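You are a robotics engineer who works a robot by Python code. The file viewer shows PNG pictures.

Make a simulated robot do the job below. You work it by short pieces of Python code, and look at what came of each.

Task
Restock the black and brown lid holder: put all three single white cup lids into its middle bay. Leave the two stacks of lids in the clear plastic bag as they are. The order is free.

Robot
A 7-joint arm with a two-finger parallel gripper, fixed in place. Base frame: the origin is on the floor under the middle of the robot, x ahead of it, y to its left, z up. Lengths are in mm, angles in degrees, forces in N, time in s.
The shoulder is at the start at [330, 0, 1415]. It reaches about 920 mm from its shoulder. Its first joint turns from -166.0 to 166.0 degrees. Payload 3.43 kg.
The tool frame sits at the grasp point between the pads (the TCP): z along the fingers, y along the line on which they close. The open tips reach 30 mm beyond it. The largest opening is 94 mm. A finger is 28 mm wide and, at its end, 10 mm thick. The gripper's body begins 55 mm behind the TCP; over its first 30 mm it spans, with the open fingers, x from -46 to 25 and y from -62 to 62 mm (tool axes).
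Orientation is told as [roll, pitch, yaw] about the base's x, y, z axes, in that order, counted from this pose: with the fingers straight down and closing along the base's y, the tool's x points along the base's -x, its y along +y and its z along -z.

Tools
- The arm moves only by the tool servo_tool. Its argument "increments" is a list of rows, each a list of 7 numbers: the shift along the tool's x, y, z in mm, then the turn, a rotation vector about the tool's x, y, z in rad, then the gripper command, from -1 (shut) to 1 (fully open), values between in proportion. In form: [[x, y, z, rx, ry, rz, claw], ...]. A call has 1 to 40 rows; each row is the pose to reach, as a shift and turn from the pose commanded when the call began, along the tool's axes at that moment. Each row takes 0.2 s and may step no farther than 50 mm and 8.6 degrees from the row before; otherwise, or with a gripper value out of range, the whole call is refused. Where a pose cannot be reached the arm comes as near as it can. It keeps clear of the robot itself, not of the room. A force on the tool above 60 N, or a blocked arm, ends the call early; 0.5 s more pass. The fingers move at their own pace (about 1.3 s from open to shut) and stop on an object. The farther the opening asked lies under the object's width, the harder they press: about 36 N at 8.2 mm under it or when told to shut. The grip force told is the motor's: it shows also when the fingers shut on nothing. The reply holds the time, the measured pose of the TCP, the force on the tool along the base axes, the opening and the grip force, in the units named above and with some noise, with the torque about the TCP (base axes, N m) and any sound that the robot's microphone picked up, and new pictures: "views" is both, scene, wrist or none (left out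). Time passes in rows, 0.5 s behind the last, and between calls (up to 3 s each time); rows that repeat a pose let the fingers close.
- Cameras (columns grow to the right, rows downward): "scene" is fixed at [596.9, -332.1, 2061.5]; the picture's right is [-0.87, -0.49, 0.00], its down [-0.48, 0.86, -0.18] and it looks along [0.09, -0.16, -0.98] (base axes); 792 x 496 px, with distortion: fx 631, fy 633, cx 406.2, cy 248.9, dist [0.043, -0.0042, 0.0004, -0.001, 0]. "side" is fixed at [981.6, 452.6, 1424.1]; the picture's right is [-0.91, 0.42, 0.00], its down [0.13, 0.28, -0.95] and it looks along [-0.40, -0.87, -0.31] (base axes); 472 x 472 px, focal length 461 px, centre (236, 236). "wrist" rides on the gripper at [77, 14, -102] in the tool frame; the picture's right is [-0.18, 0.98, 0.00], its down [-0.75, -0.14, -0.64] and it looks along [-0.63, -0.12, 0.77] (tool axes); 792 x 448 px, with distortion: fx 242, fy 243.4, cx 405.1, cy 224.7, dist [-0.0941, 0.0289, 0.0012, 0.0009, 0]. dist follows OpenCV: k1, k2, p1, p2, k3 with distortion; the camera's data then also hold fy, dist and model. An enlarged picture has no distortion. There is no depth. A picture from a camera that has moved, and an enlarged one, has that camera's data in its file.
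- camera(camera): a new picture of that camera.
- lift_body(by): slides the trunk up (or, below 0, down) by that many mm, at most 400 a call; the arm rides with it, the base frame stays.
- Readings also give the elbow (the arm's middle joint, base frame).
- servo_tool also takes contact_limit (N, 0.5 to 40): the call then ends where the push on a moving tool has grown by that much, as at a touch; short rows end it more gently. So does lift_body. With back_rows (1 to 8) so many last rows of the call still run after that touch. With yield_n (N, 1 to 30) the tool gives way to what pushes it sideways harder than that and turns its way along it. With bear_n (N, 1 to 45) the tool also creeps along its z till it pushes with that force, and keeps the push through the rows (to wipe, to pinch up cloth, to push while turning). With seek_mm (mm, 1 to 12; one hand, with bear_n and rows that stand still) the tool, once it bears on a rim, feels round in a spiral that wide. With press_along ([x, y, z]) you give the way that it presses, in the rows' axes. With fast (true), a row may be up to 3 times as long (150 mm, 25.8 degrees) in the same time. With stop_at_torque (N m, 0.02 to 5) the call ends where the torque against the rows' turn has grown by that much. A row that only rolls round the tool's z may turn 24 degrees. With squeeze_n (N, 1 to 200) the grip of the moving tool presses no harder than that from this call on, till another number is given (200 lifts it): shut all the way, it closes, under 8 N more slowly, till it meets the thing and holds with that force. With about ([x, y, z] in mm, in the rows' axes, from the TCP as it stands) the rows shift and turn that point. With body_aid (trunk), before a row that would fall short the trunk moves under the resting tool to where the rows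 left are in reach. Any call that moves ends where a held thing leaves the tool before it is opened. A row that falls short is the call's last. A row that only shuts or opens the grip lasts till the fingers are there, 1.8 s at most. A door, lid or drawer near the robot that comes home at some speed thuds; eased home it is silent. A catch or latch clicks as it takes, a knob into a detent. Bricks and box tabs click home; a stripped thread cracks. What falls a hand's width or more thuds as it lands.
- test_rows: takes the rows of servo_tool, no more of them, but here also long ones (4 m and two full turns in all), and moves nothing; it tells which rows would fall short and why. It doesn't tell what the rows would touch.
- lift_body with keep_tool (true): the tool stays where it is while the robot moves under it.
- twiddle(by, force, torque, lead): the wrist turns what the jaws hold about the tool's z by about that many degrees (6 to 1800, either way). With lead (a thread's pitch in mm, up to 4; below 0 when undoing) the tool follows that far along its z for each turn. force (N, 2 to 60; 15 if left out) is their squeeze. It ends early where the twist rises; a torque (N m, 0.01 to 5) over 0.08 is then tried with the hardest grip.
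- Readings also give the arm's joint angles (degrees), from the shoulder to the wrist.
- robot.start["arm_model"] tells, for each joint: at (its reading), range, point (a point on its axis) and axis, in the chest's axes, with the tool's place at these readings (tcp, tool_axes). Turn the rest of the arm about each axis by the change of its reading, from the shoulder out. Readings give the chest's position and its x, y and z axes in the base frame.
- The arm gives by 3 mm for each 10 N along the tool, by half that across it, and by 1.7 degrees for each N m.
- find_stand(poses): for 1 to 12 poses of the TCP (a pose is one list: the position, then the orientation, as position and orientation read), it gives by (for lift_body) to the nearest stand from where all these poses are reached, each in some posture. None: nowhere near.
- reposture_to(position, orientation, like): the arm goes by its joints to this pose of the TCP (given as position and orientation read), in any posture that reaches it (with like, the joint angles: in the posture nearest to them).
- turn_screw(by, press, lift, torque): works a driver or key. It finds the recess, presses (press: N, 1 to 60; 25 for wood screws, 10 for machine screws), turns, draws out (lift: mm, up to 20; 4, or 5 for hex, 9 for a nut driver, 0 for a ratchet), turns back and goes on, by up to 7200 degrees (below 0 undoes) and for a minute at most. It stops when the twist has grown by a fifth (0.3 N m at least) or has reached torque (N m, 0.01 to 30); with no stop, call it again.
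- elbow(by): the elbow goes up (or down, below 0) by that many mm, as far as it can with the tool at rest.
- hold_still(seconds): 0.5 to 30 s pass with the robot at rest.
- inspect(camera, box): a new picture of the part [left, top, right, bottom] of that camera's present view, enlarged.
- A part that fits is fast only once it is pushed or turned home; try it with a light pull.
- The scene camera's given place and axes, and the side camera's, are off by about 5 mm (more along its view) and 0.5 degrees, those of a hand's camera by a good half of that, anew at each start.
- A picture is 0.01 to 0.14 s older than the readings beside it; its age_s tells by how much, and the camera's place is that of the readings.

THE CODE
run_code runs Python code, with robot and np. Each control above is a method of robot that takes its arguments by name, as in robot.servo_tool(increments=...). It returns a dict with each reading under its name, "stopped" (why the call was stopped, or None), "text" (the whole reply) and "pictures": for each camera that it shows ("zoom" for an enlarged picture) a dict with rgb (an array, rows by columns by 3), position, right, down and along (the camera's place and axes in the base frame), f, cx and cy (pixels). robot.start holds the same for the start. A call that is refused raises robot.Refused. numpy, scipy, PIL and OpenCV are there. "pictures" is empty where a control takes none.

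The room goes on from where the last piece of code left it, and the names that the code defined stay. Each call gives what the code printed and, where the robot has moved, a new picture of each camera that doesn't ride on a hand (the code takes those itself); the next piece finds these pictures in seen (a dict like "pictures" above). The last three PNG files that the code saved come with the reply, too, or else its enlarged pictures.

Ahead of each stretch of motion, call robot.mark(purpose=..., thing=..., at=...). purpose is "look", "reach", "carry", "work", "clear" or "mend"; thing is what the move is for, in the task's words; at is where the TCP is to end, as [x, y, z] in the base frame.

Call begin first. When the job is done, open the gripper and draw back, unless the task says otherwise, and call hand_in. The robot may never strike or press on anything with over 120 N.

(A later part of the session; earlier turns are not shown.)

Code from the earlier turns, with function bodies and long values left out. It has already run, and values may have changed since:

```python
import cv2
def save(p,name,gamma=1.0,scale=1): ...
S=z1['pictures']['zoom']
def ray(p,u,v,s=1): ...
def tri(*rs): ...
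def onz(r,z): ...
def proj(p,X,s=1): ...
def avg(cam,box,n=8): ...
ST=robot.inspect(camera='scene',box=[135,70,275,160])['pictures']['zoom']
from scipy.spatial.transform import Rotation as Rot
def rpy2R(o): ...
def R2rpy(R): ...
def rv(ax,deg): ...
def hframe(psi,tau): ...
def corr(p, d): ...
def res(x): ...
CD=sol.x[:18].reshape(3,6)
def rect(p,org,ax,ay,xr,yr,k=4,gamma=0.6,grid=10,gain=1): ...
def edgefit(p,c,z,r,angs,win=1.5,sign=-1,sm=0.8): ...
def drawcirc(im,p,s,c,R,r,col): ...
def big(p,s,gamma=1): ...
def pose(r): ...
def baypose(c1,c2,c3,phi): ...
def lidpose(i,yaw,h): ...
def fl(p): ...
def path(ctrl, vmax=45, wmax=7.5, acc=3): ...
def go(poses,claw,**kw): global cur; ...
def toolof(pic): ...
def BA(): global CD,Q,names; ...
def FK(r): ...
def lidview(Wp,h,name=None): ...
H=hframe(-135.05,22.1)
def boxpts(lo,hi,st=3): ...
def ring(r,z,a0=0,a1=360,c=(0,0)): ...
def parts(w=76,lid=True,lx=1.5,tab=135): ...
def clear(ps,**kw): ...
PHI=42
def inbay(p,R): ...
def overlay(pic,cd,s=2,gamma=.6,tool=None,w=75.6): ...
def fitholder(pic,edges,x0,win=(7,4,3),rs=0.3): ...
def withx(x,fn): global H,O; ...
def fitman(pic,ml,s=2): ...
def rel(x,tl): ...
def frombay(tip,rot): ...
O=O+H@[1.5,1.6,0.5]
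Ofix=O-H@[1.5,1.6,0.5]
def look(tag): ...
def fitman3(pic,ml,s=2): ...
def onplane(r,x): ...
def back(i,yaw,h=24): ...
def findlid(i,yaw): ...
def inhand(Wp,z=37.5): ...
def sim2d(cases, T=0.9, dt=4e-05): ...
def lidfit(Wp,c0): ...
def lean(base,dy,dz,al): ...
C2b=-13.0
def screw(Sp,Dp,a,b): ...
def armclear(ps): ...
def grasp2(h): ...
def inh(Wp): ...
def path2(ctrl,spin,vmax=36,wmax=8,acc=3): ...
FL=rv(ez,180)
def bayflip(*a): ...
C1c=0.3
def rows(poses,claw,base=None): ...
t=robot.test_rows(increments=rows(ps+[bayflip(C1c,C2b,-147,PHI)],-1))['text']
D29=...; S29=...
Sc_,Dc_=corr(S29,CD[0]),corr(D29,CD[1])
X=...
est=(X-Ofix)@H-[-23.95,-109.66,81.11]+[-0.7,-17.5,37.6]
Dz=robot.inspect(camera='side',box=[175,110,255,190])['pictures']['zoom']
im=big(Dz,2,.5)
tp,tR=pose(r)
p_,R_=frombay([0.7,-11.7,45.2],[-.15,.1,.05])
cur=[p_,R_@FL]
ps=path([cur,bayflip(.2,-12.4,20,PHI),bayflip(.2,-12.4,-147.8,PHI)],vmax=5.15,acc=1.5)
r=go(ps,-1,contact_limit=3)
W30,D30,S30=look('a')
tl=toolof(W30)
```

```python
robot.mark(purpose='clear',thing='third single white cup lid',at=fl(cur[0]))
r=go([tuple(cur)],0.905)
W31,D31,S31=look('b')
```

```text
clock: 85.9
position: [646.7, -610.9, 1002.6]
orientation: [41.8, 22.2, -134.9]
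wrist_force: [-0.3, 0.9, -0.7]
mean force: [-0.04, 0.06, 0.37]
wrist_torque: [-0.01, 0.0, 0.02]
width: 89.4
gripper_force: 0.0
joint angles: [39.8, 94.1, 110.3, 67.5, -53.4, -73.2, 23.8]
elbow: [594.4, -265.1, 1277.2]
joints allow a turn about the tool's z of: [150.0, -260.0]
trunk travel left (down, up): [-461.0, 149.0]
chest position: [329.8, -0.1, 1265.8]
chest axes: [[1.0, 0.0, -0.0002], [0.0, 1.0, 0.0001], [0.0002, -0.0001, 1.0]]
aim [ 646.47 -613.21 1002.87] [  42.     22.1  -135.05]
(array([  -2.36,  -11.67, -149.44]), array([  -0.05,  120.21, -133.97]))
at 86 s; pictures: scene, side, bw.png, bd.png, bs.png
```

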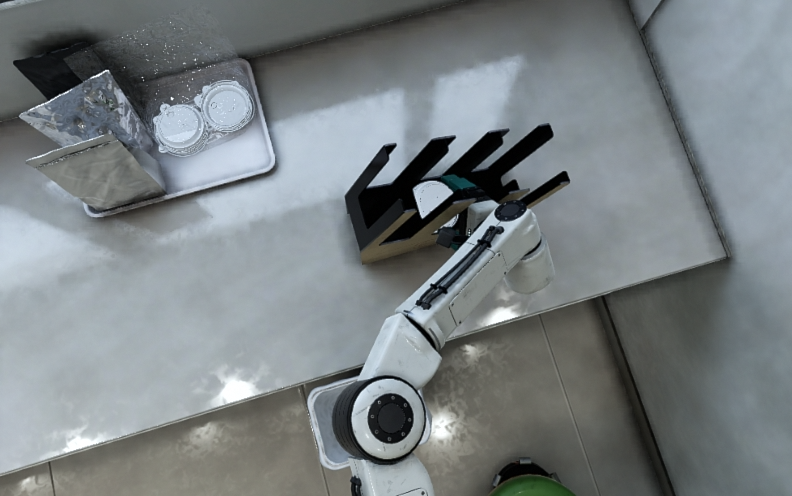

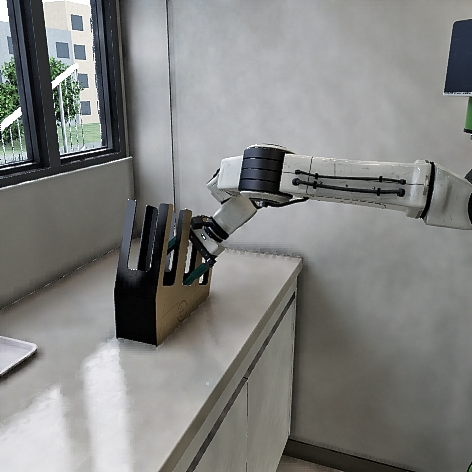

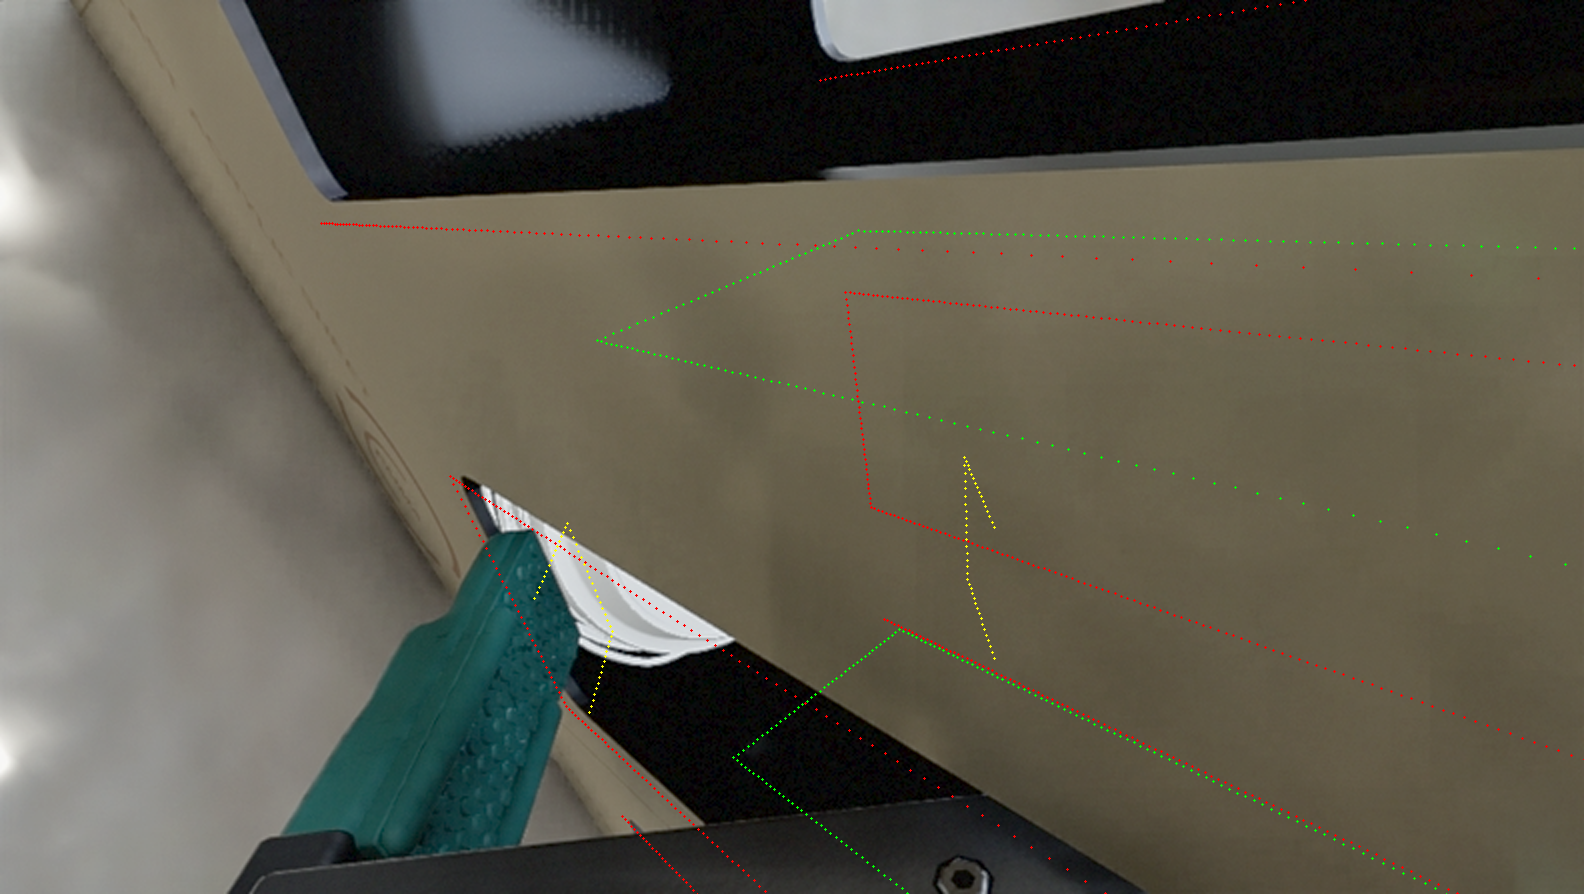

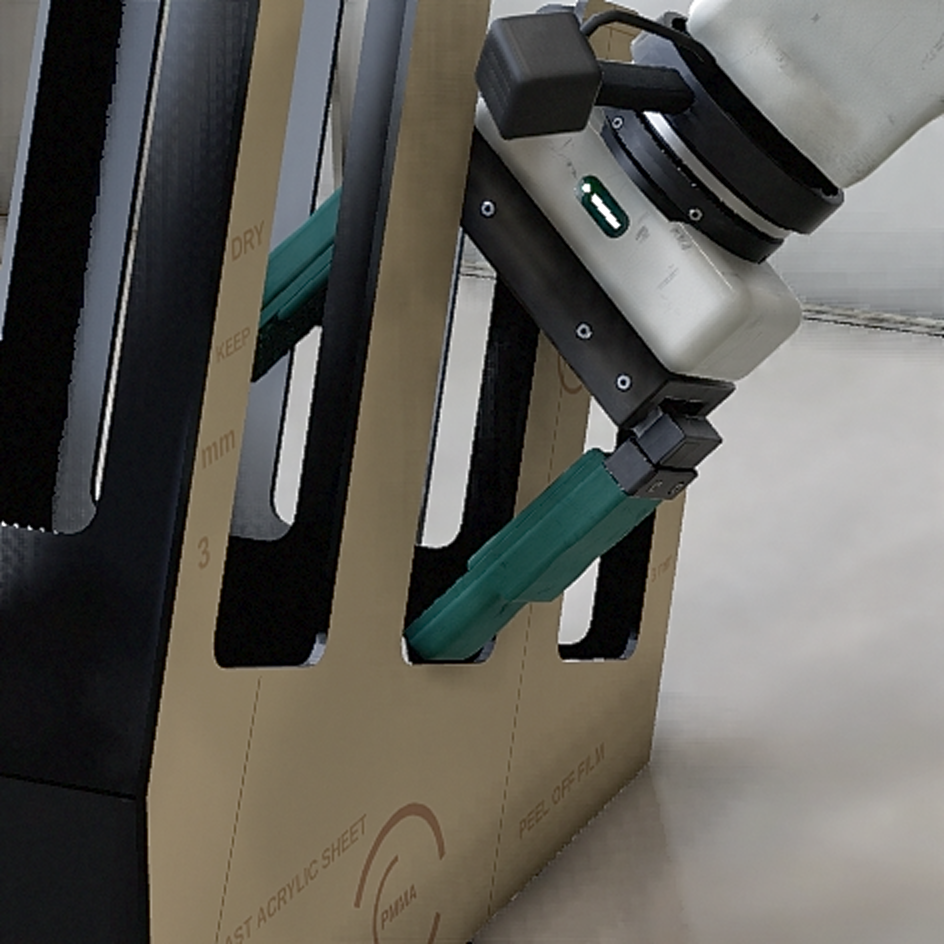

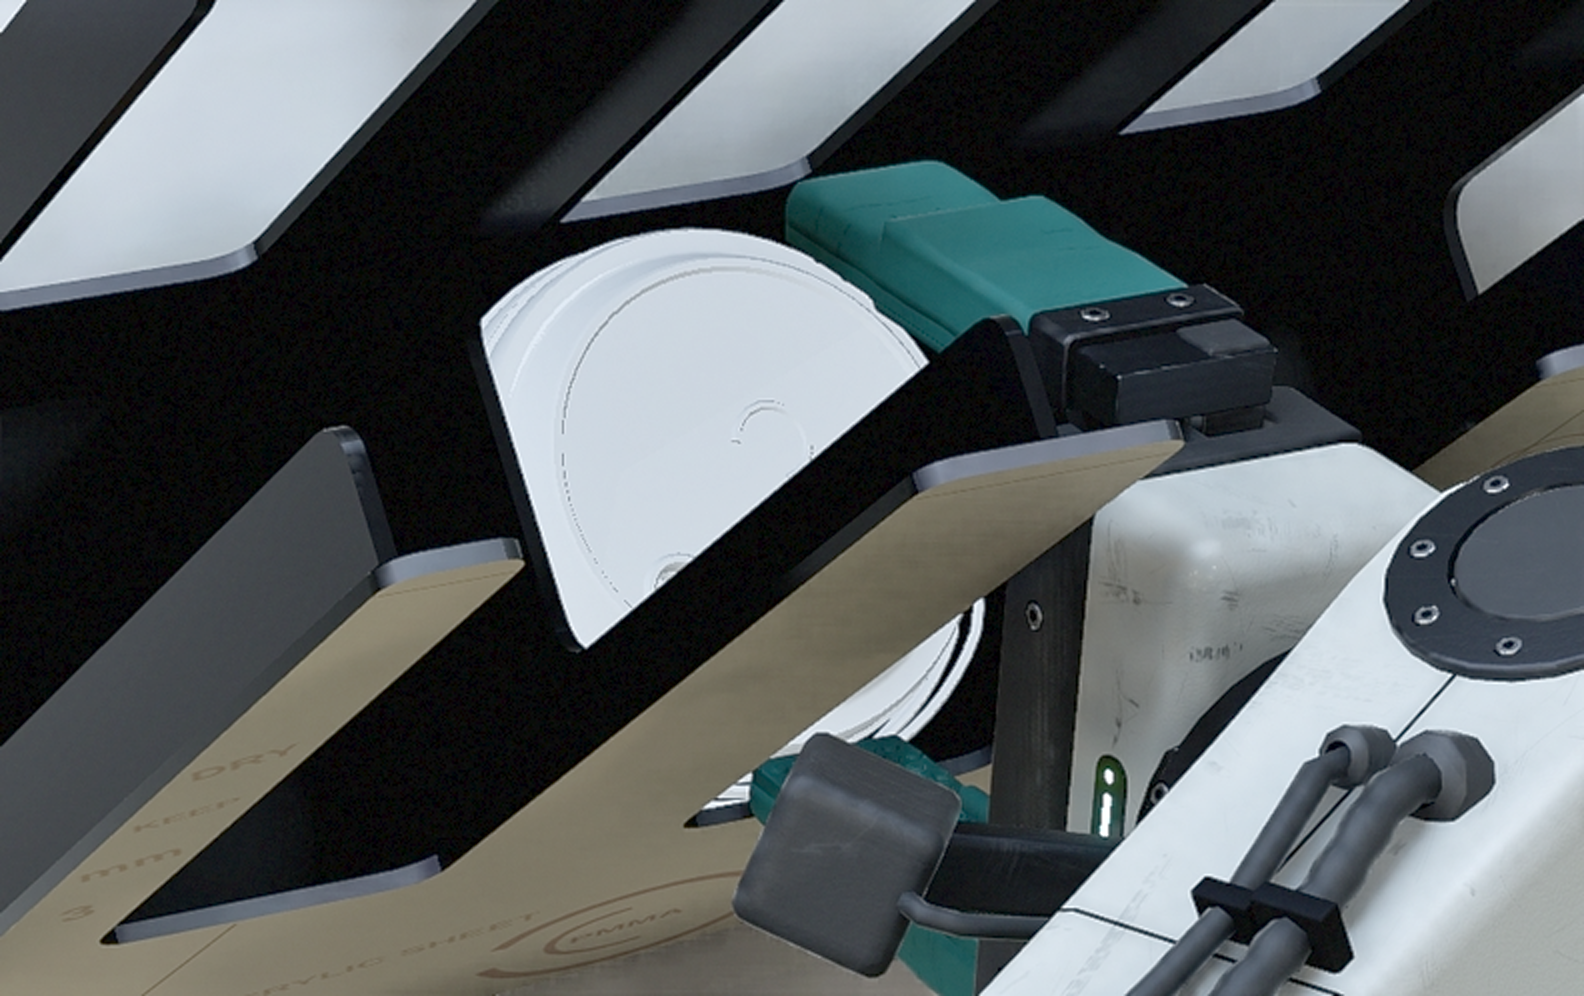

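```python
end=bayflip(35,-165,5,PHI)
ps=path([cur,bayflip(1,-55,-100,PHI),bayflip(2,-110,-45,PHI),end],vmax=33,acc=2.5);print(len(ps),clear(ps,w=94,lid=False))
robot.mark(purpose='clear',thing='lid holder',at=fl(end[0]))
r=go(ps,[0.905]*2+[1]*(len(ps)-2))
W32=robot.inspect(camera='wrist',box=[270,80,510,240])['pictures']['zoom'];save(W32,'a.png',1.2,2)
S32=robot.inspect(camera='scene',box=[375,160,507,250])['pictures']['zoom'];save(S32,'b.png',1,2)
D32=robot.inspect(camera='side',box=[140,215,240,315])['pictures']['zoom'];save(D32,'c.png',.7,2)
```

```text
9 {'fing': (9.4, 0), 'rail': (4.4, 1), 'box': (10.2, 0), 'cam': (20.1, 0), 'wrist': (24.4, 0)}
clock: 88.2
position: [475.0, -565.9, 1129.4]
orientation: [42.1, 22.0, -135.0]
wrist_force: [0.2, -0.5, 0.7]
wrist_torque: [0.0, -0.01, -0.01]
width: 93.9
gripper_force: 0.0
joint angles: [45.4, 108.0, 102.8, 89.7, -64.9, -94.6, 9.6]
elbow: [552.6, -281.8, 1372.5]
joints allow a turn about the tool's z of: [160.0, -190.0]
trunk travel left (down, up): [-461.0, 149.0]
chest position: [329.8, -0.1, 1266.0]
chest axes: [[1.0, 0.0, -0.0001], [0.0, 1.0, 0.0001], [0.0001, -0.0001, 1.0]]
aim [ 475.15 -568.6  1131.35] [  42.     22.1  -135.05]
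at 88 s; pictures: scene, side, a.png, b.png, c.png
```

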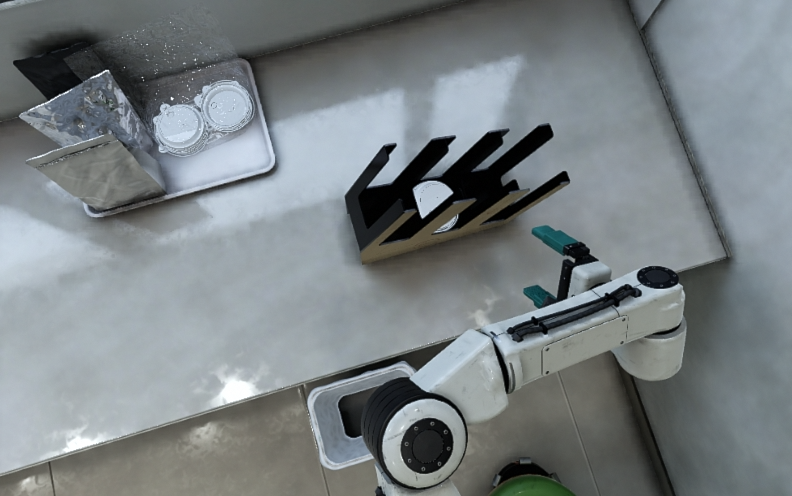

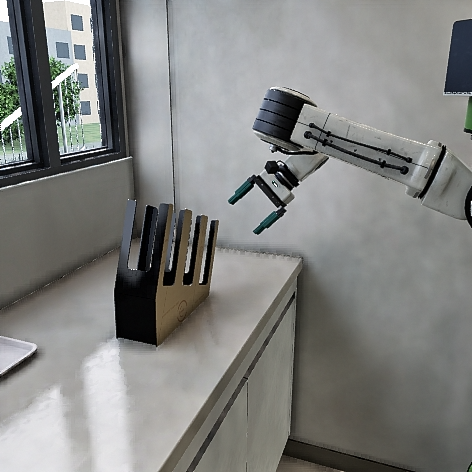

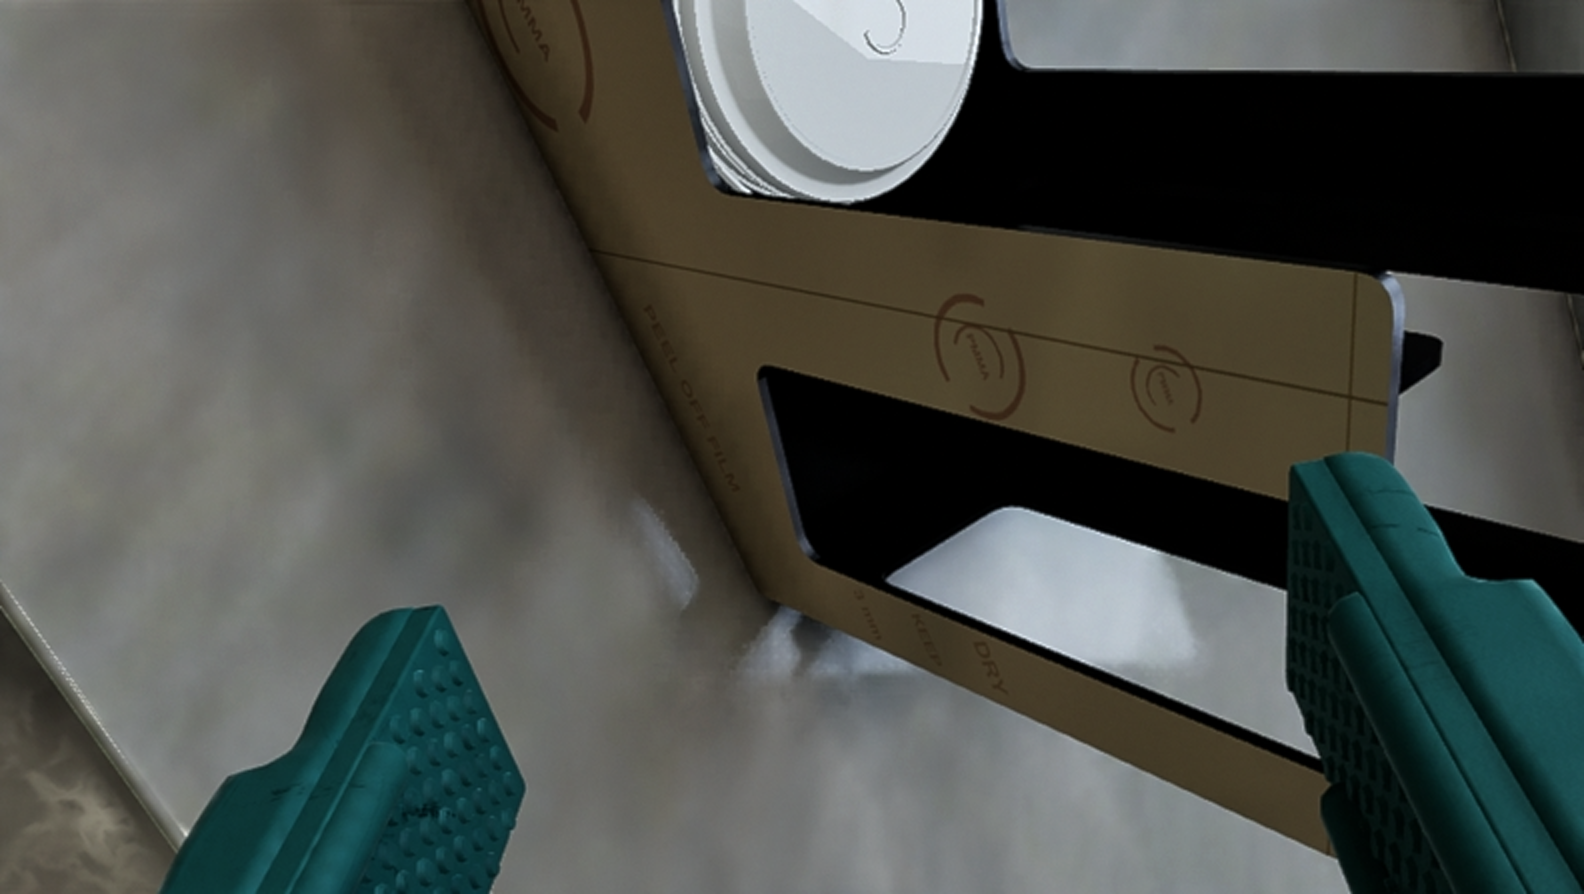

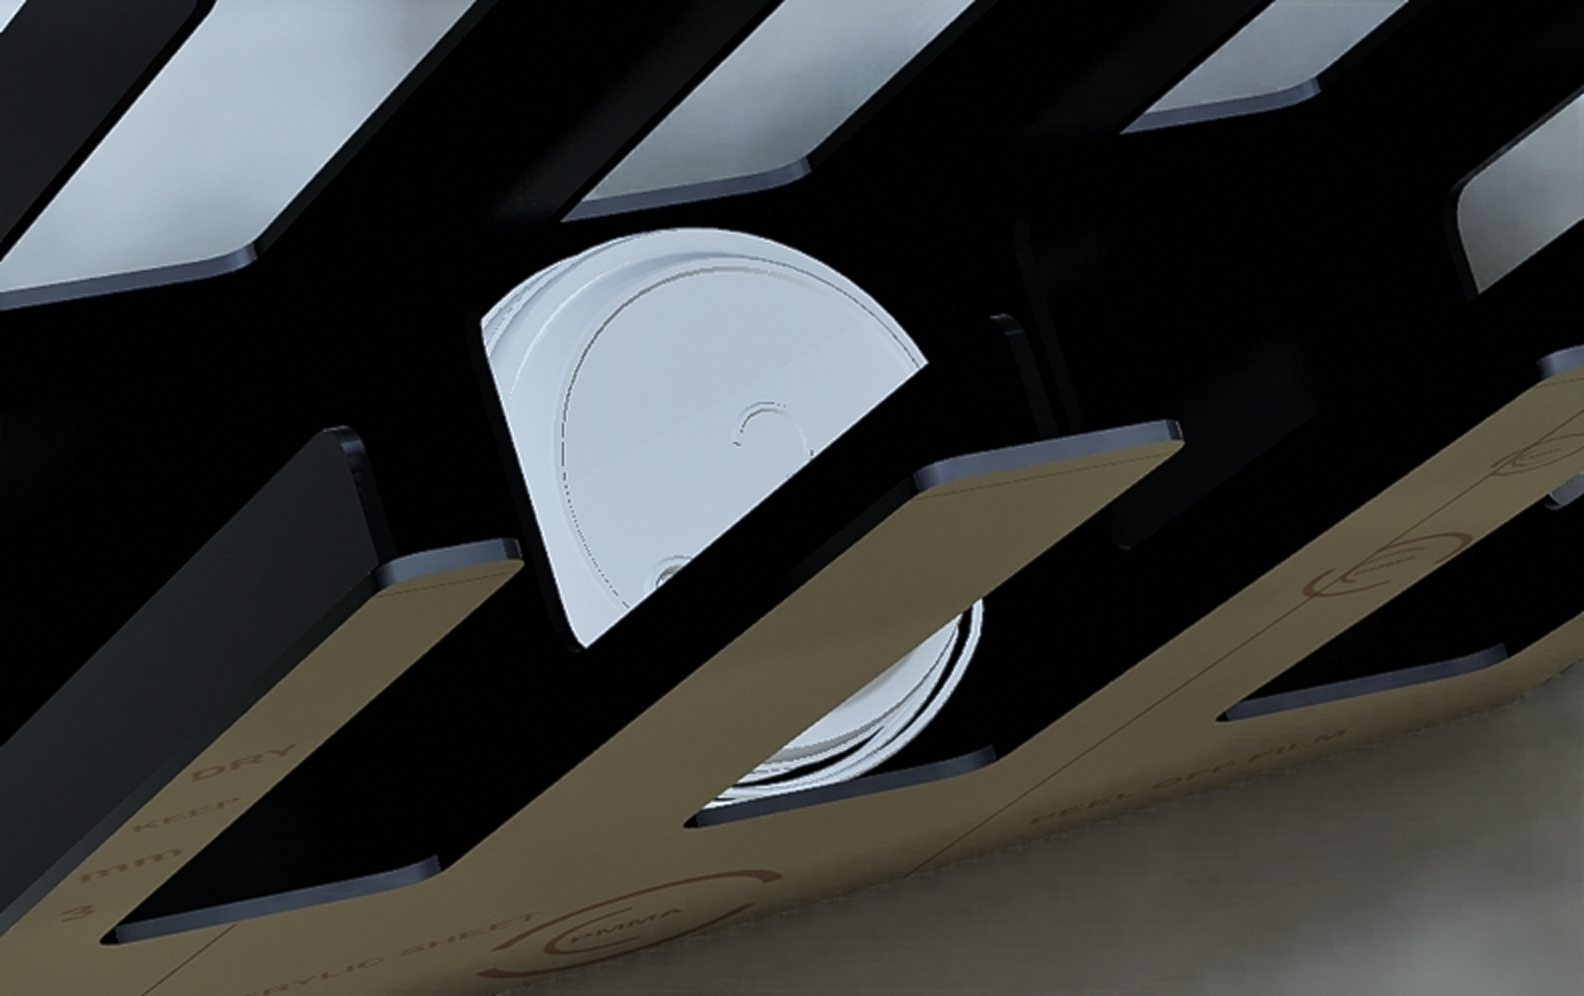

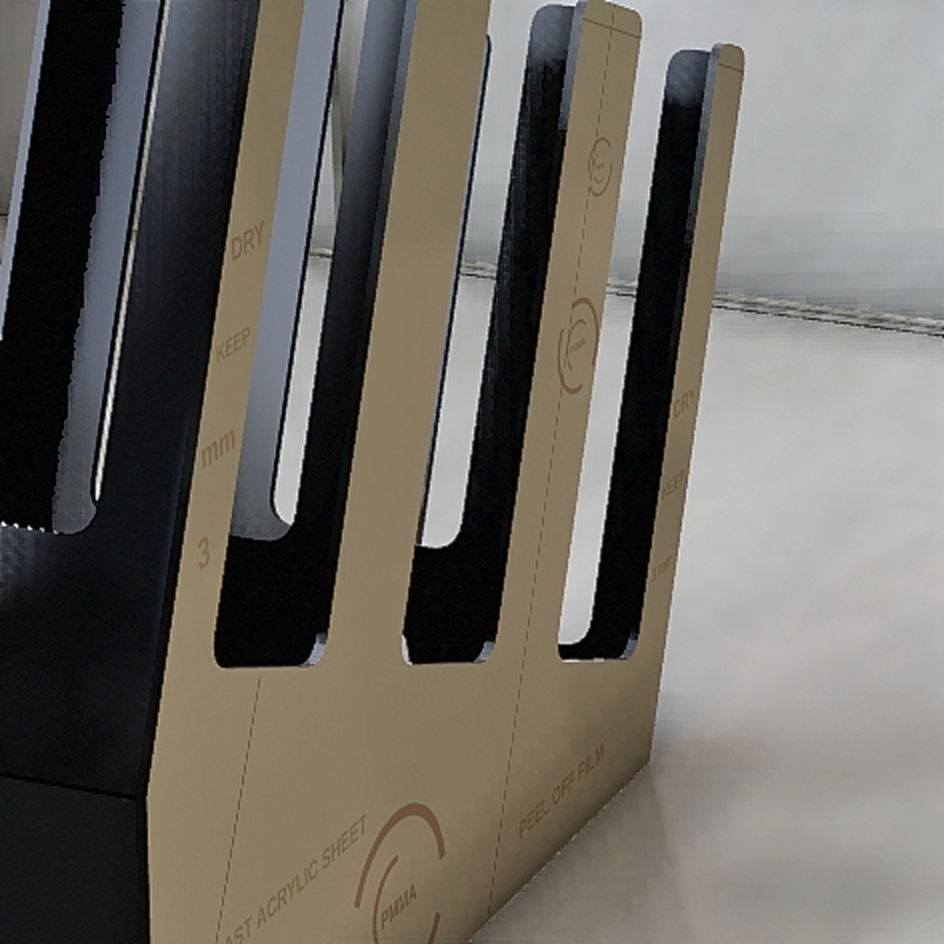

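```python
W33=robot.inspect(camera='wrist',box=[335,45,467,125])['pictures']['zoom'];save(W33,'a.png',1.5,2)
ST2=robot.inspect(camera='scene',box=[135,70,275,160])['pictures']['zoom']
print('bag shift px',cv2.phaseCorrelate(ST['rgb'].astype(np.float32).mean(2),ST2['rgb'].astype(np.float32).mean(2)))
S33=robot.inspect(camera='scene',box=[330,100,590,280])['pictures']['zoom']
print('holder shift px',cv2.phaseCorrelate(S['rgb'][40:220].astype(np.float32).mean(2),S33['rgb'][40:220].astype(np.float32).mean(2)))
Wc=corr(W32,CD[2]);Wc['position']=Wc['position']-(O-Ofix)
X,e=tri(ray(corr(S32,CD[0]),772,440,2),ray(Wc,882,19,2));print((X-Ofix)@H,e)
```

```text
bag shift px ((0.002577413611220436, 0.0010991921826359885), 0.9975017909812928)
holder shift px ((-0.015553946332488522, 0.017581972957302128), 0.9668768985536363)
[   6.41    4.97 -178.37] [1.023853619809299, 1.0238536198093167]
at 88 s; pictures: a.png
```

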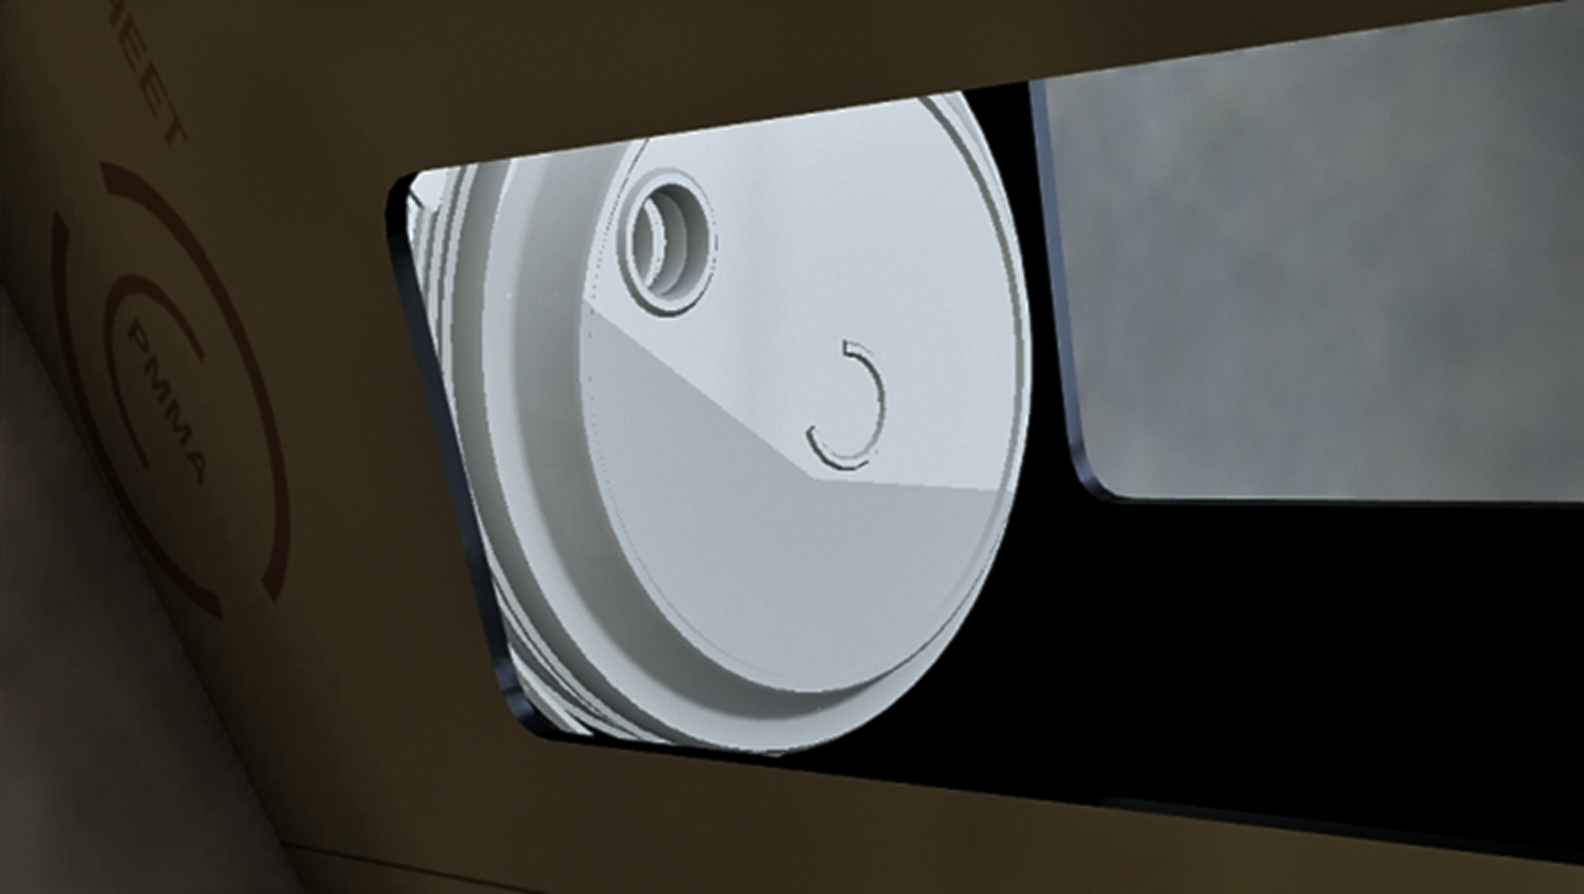

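Request:
hand_in()

```text
Handed in.
```

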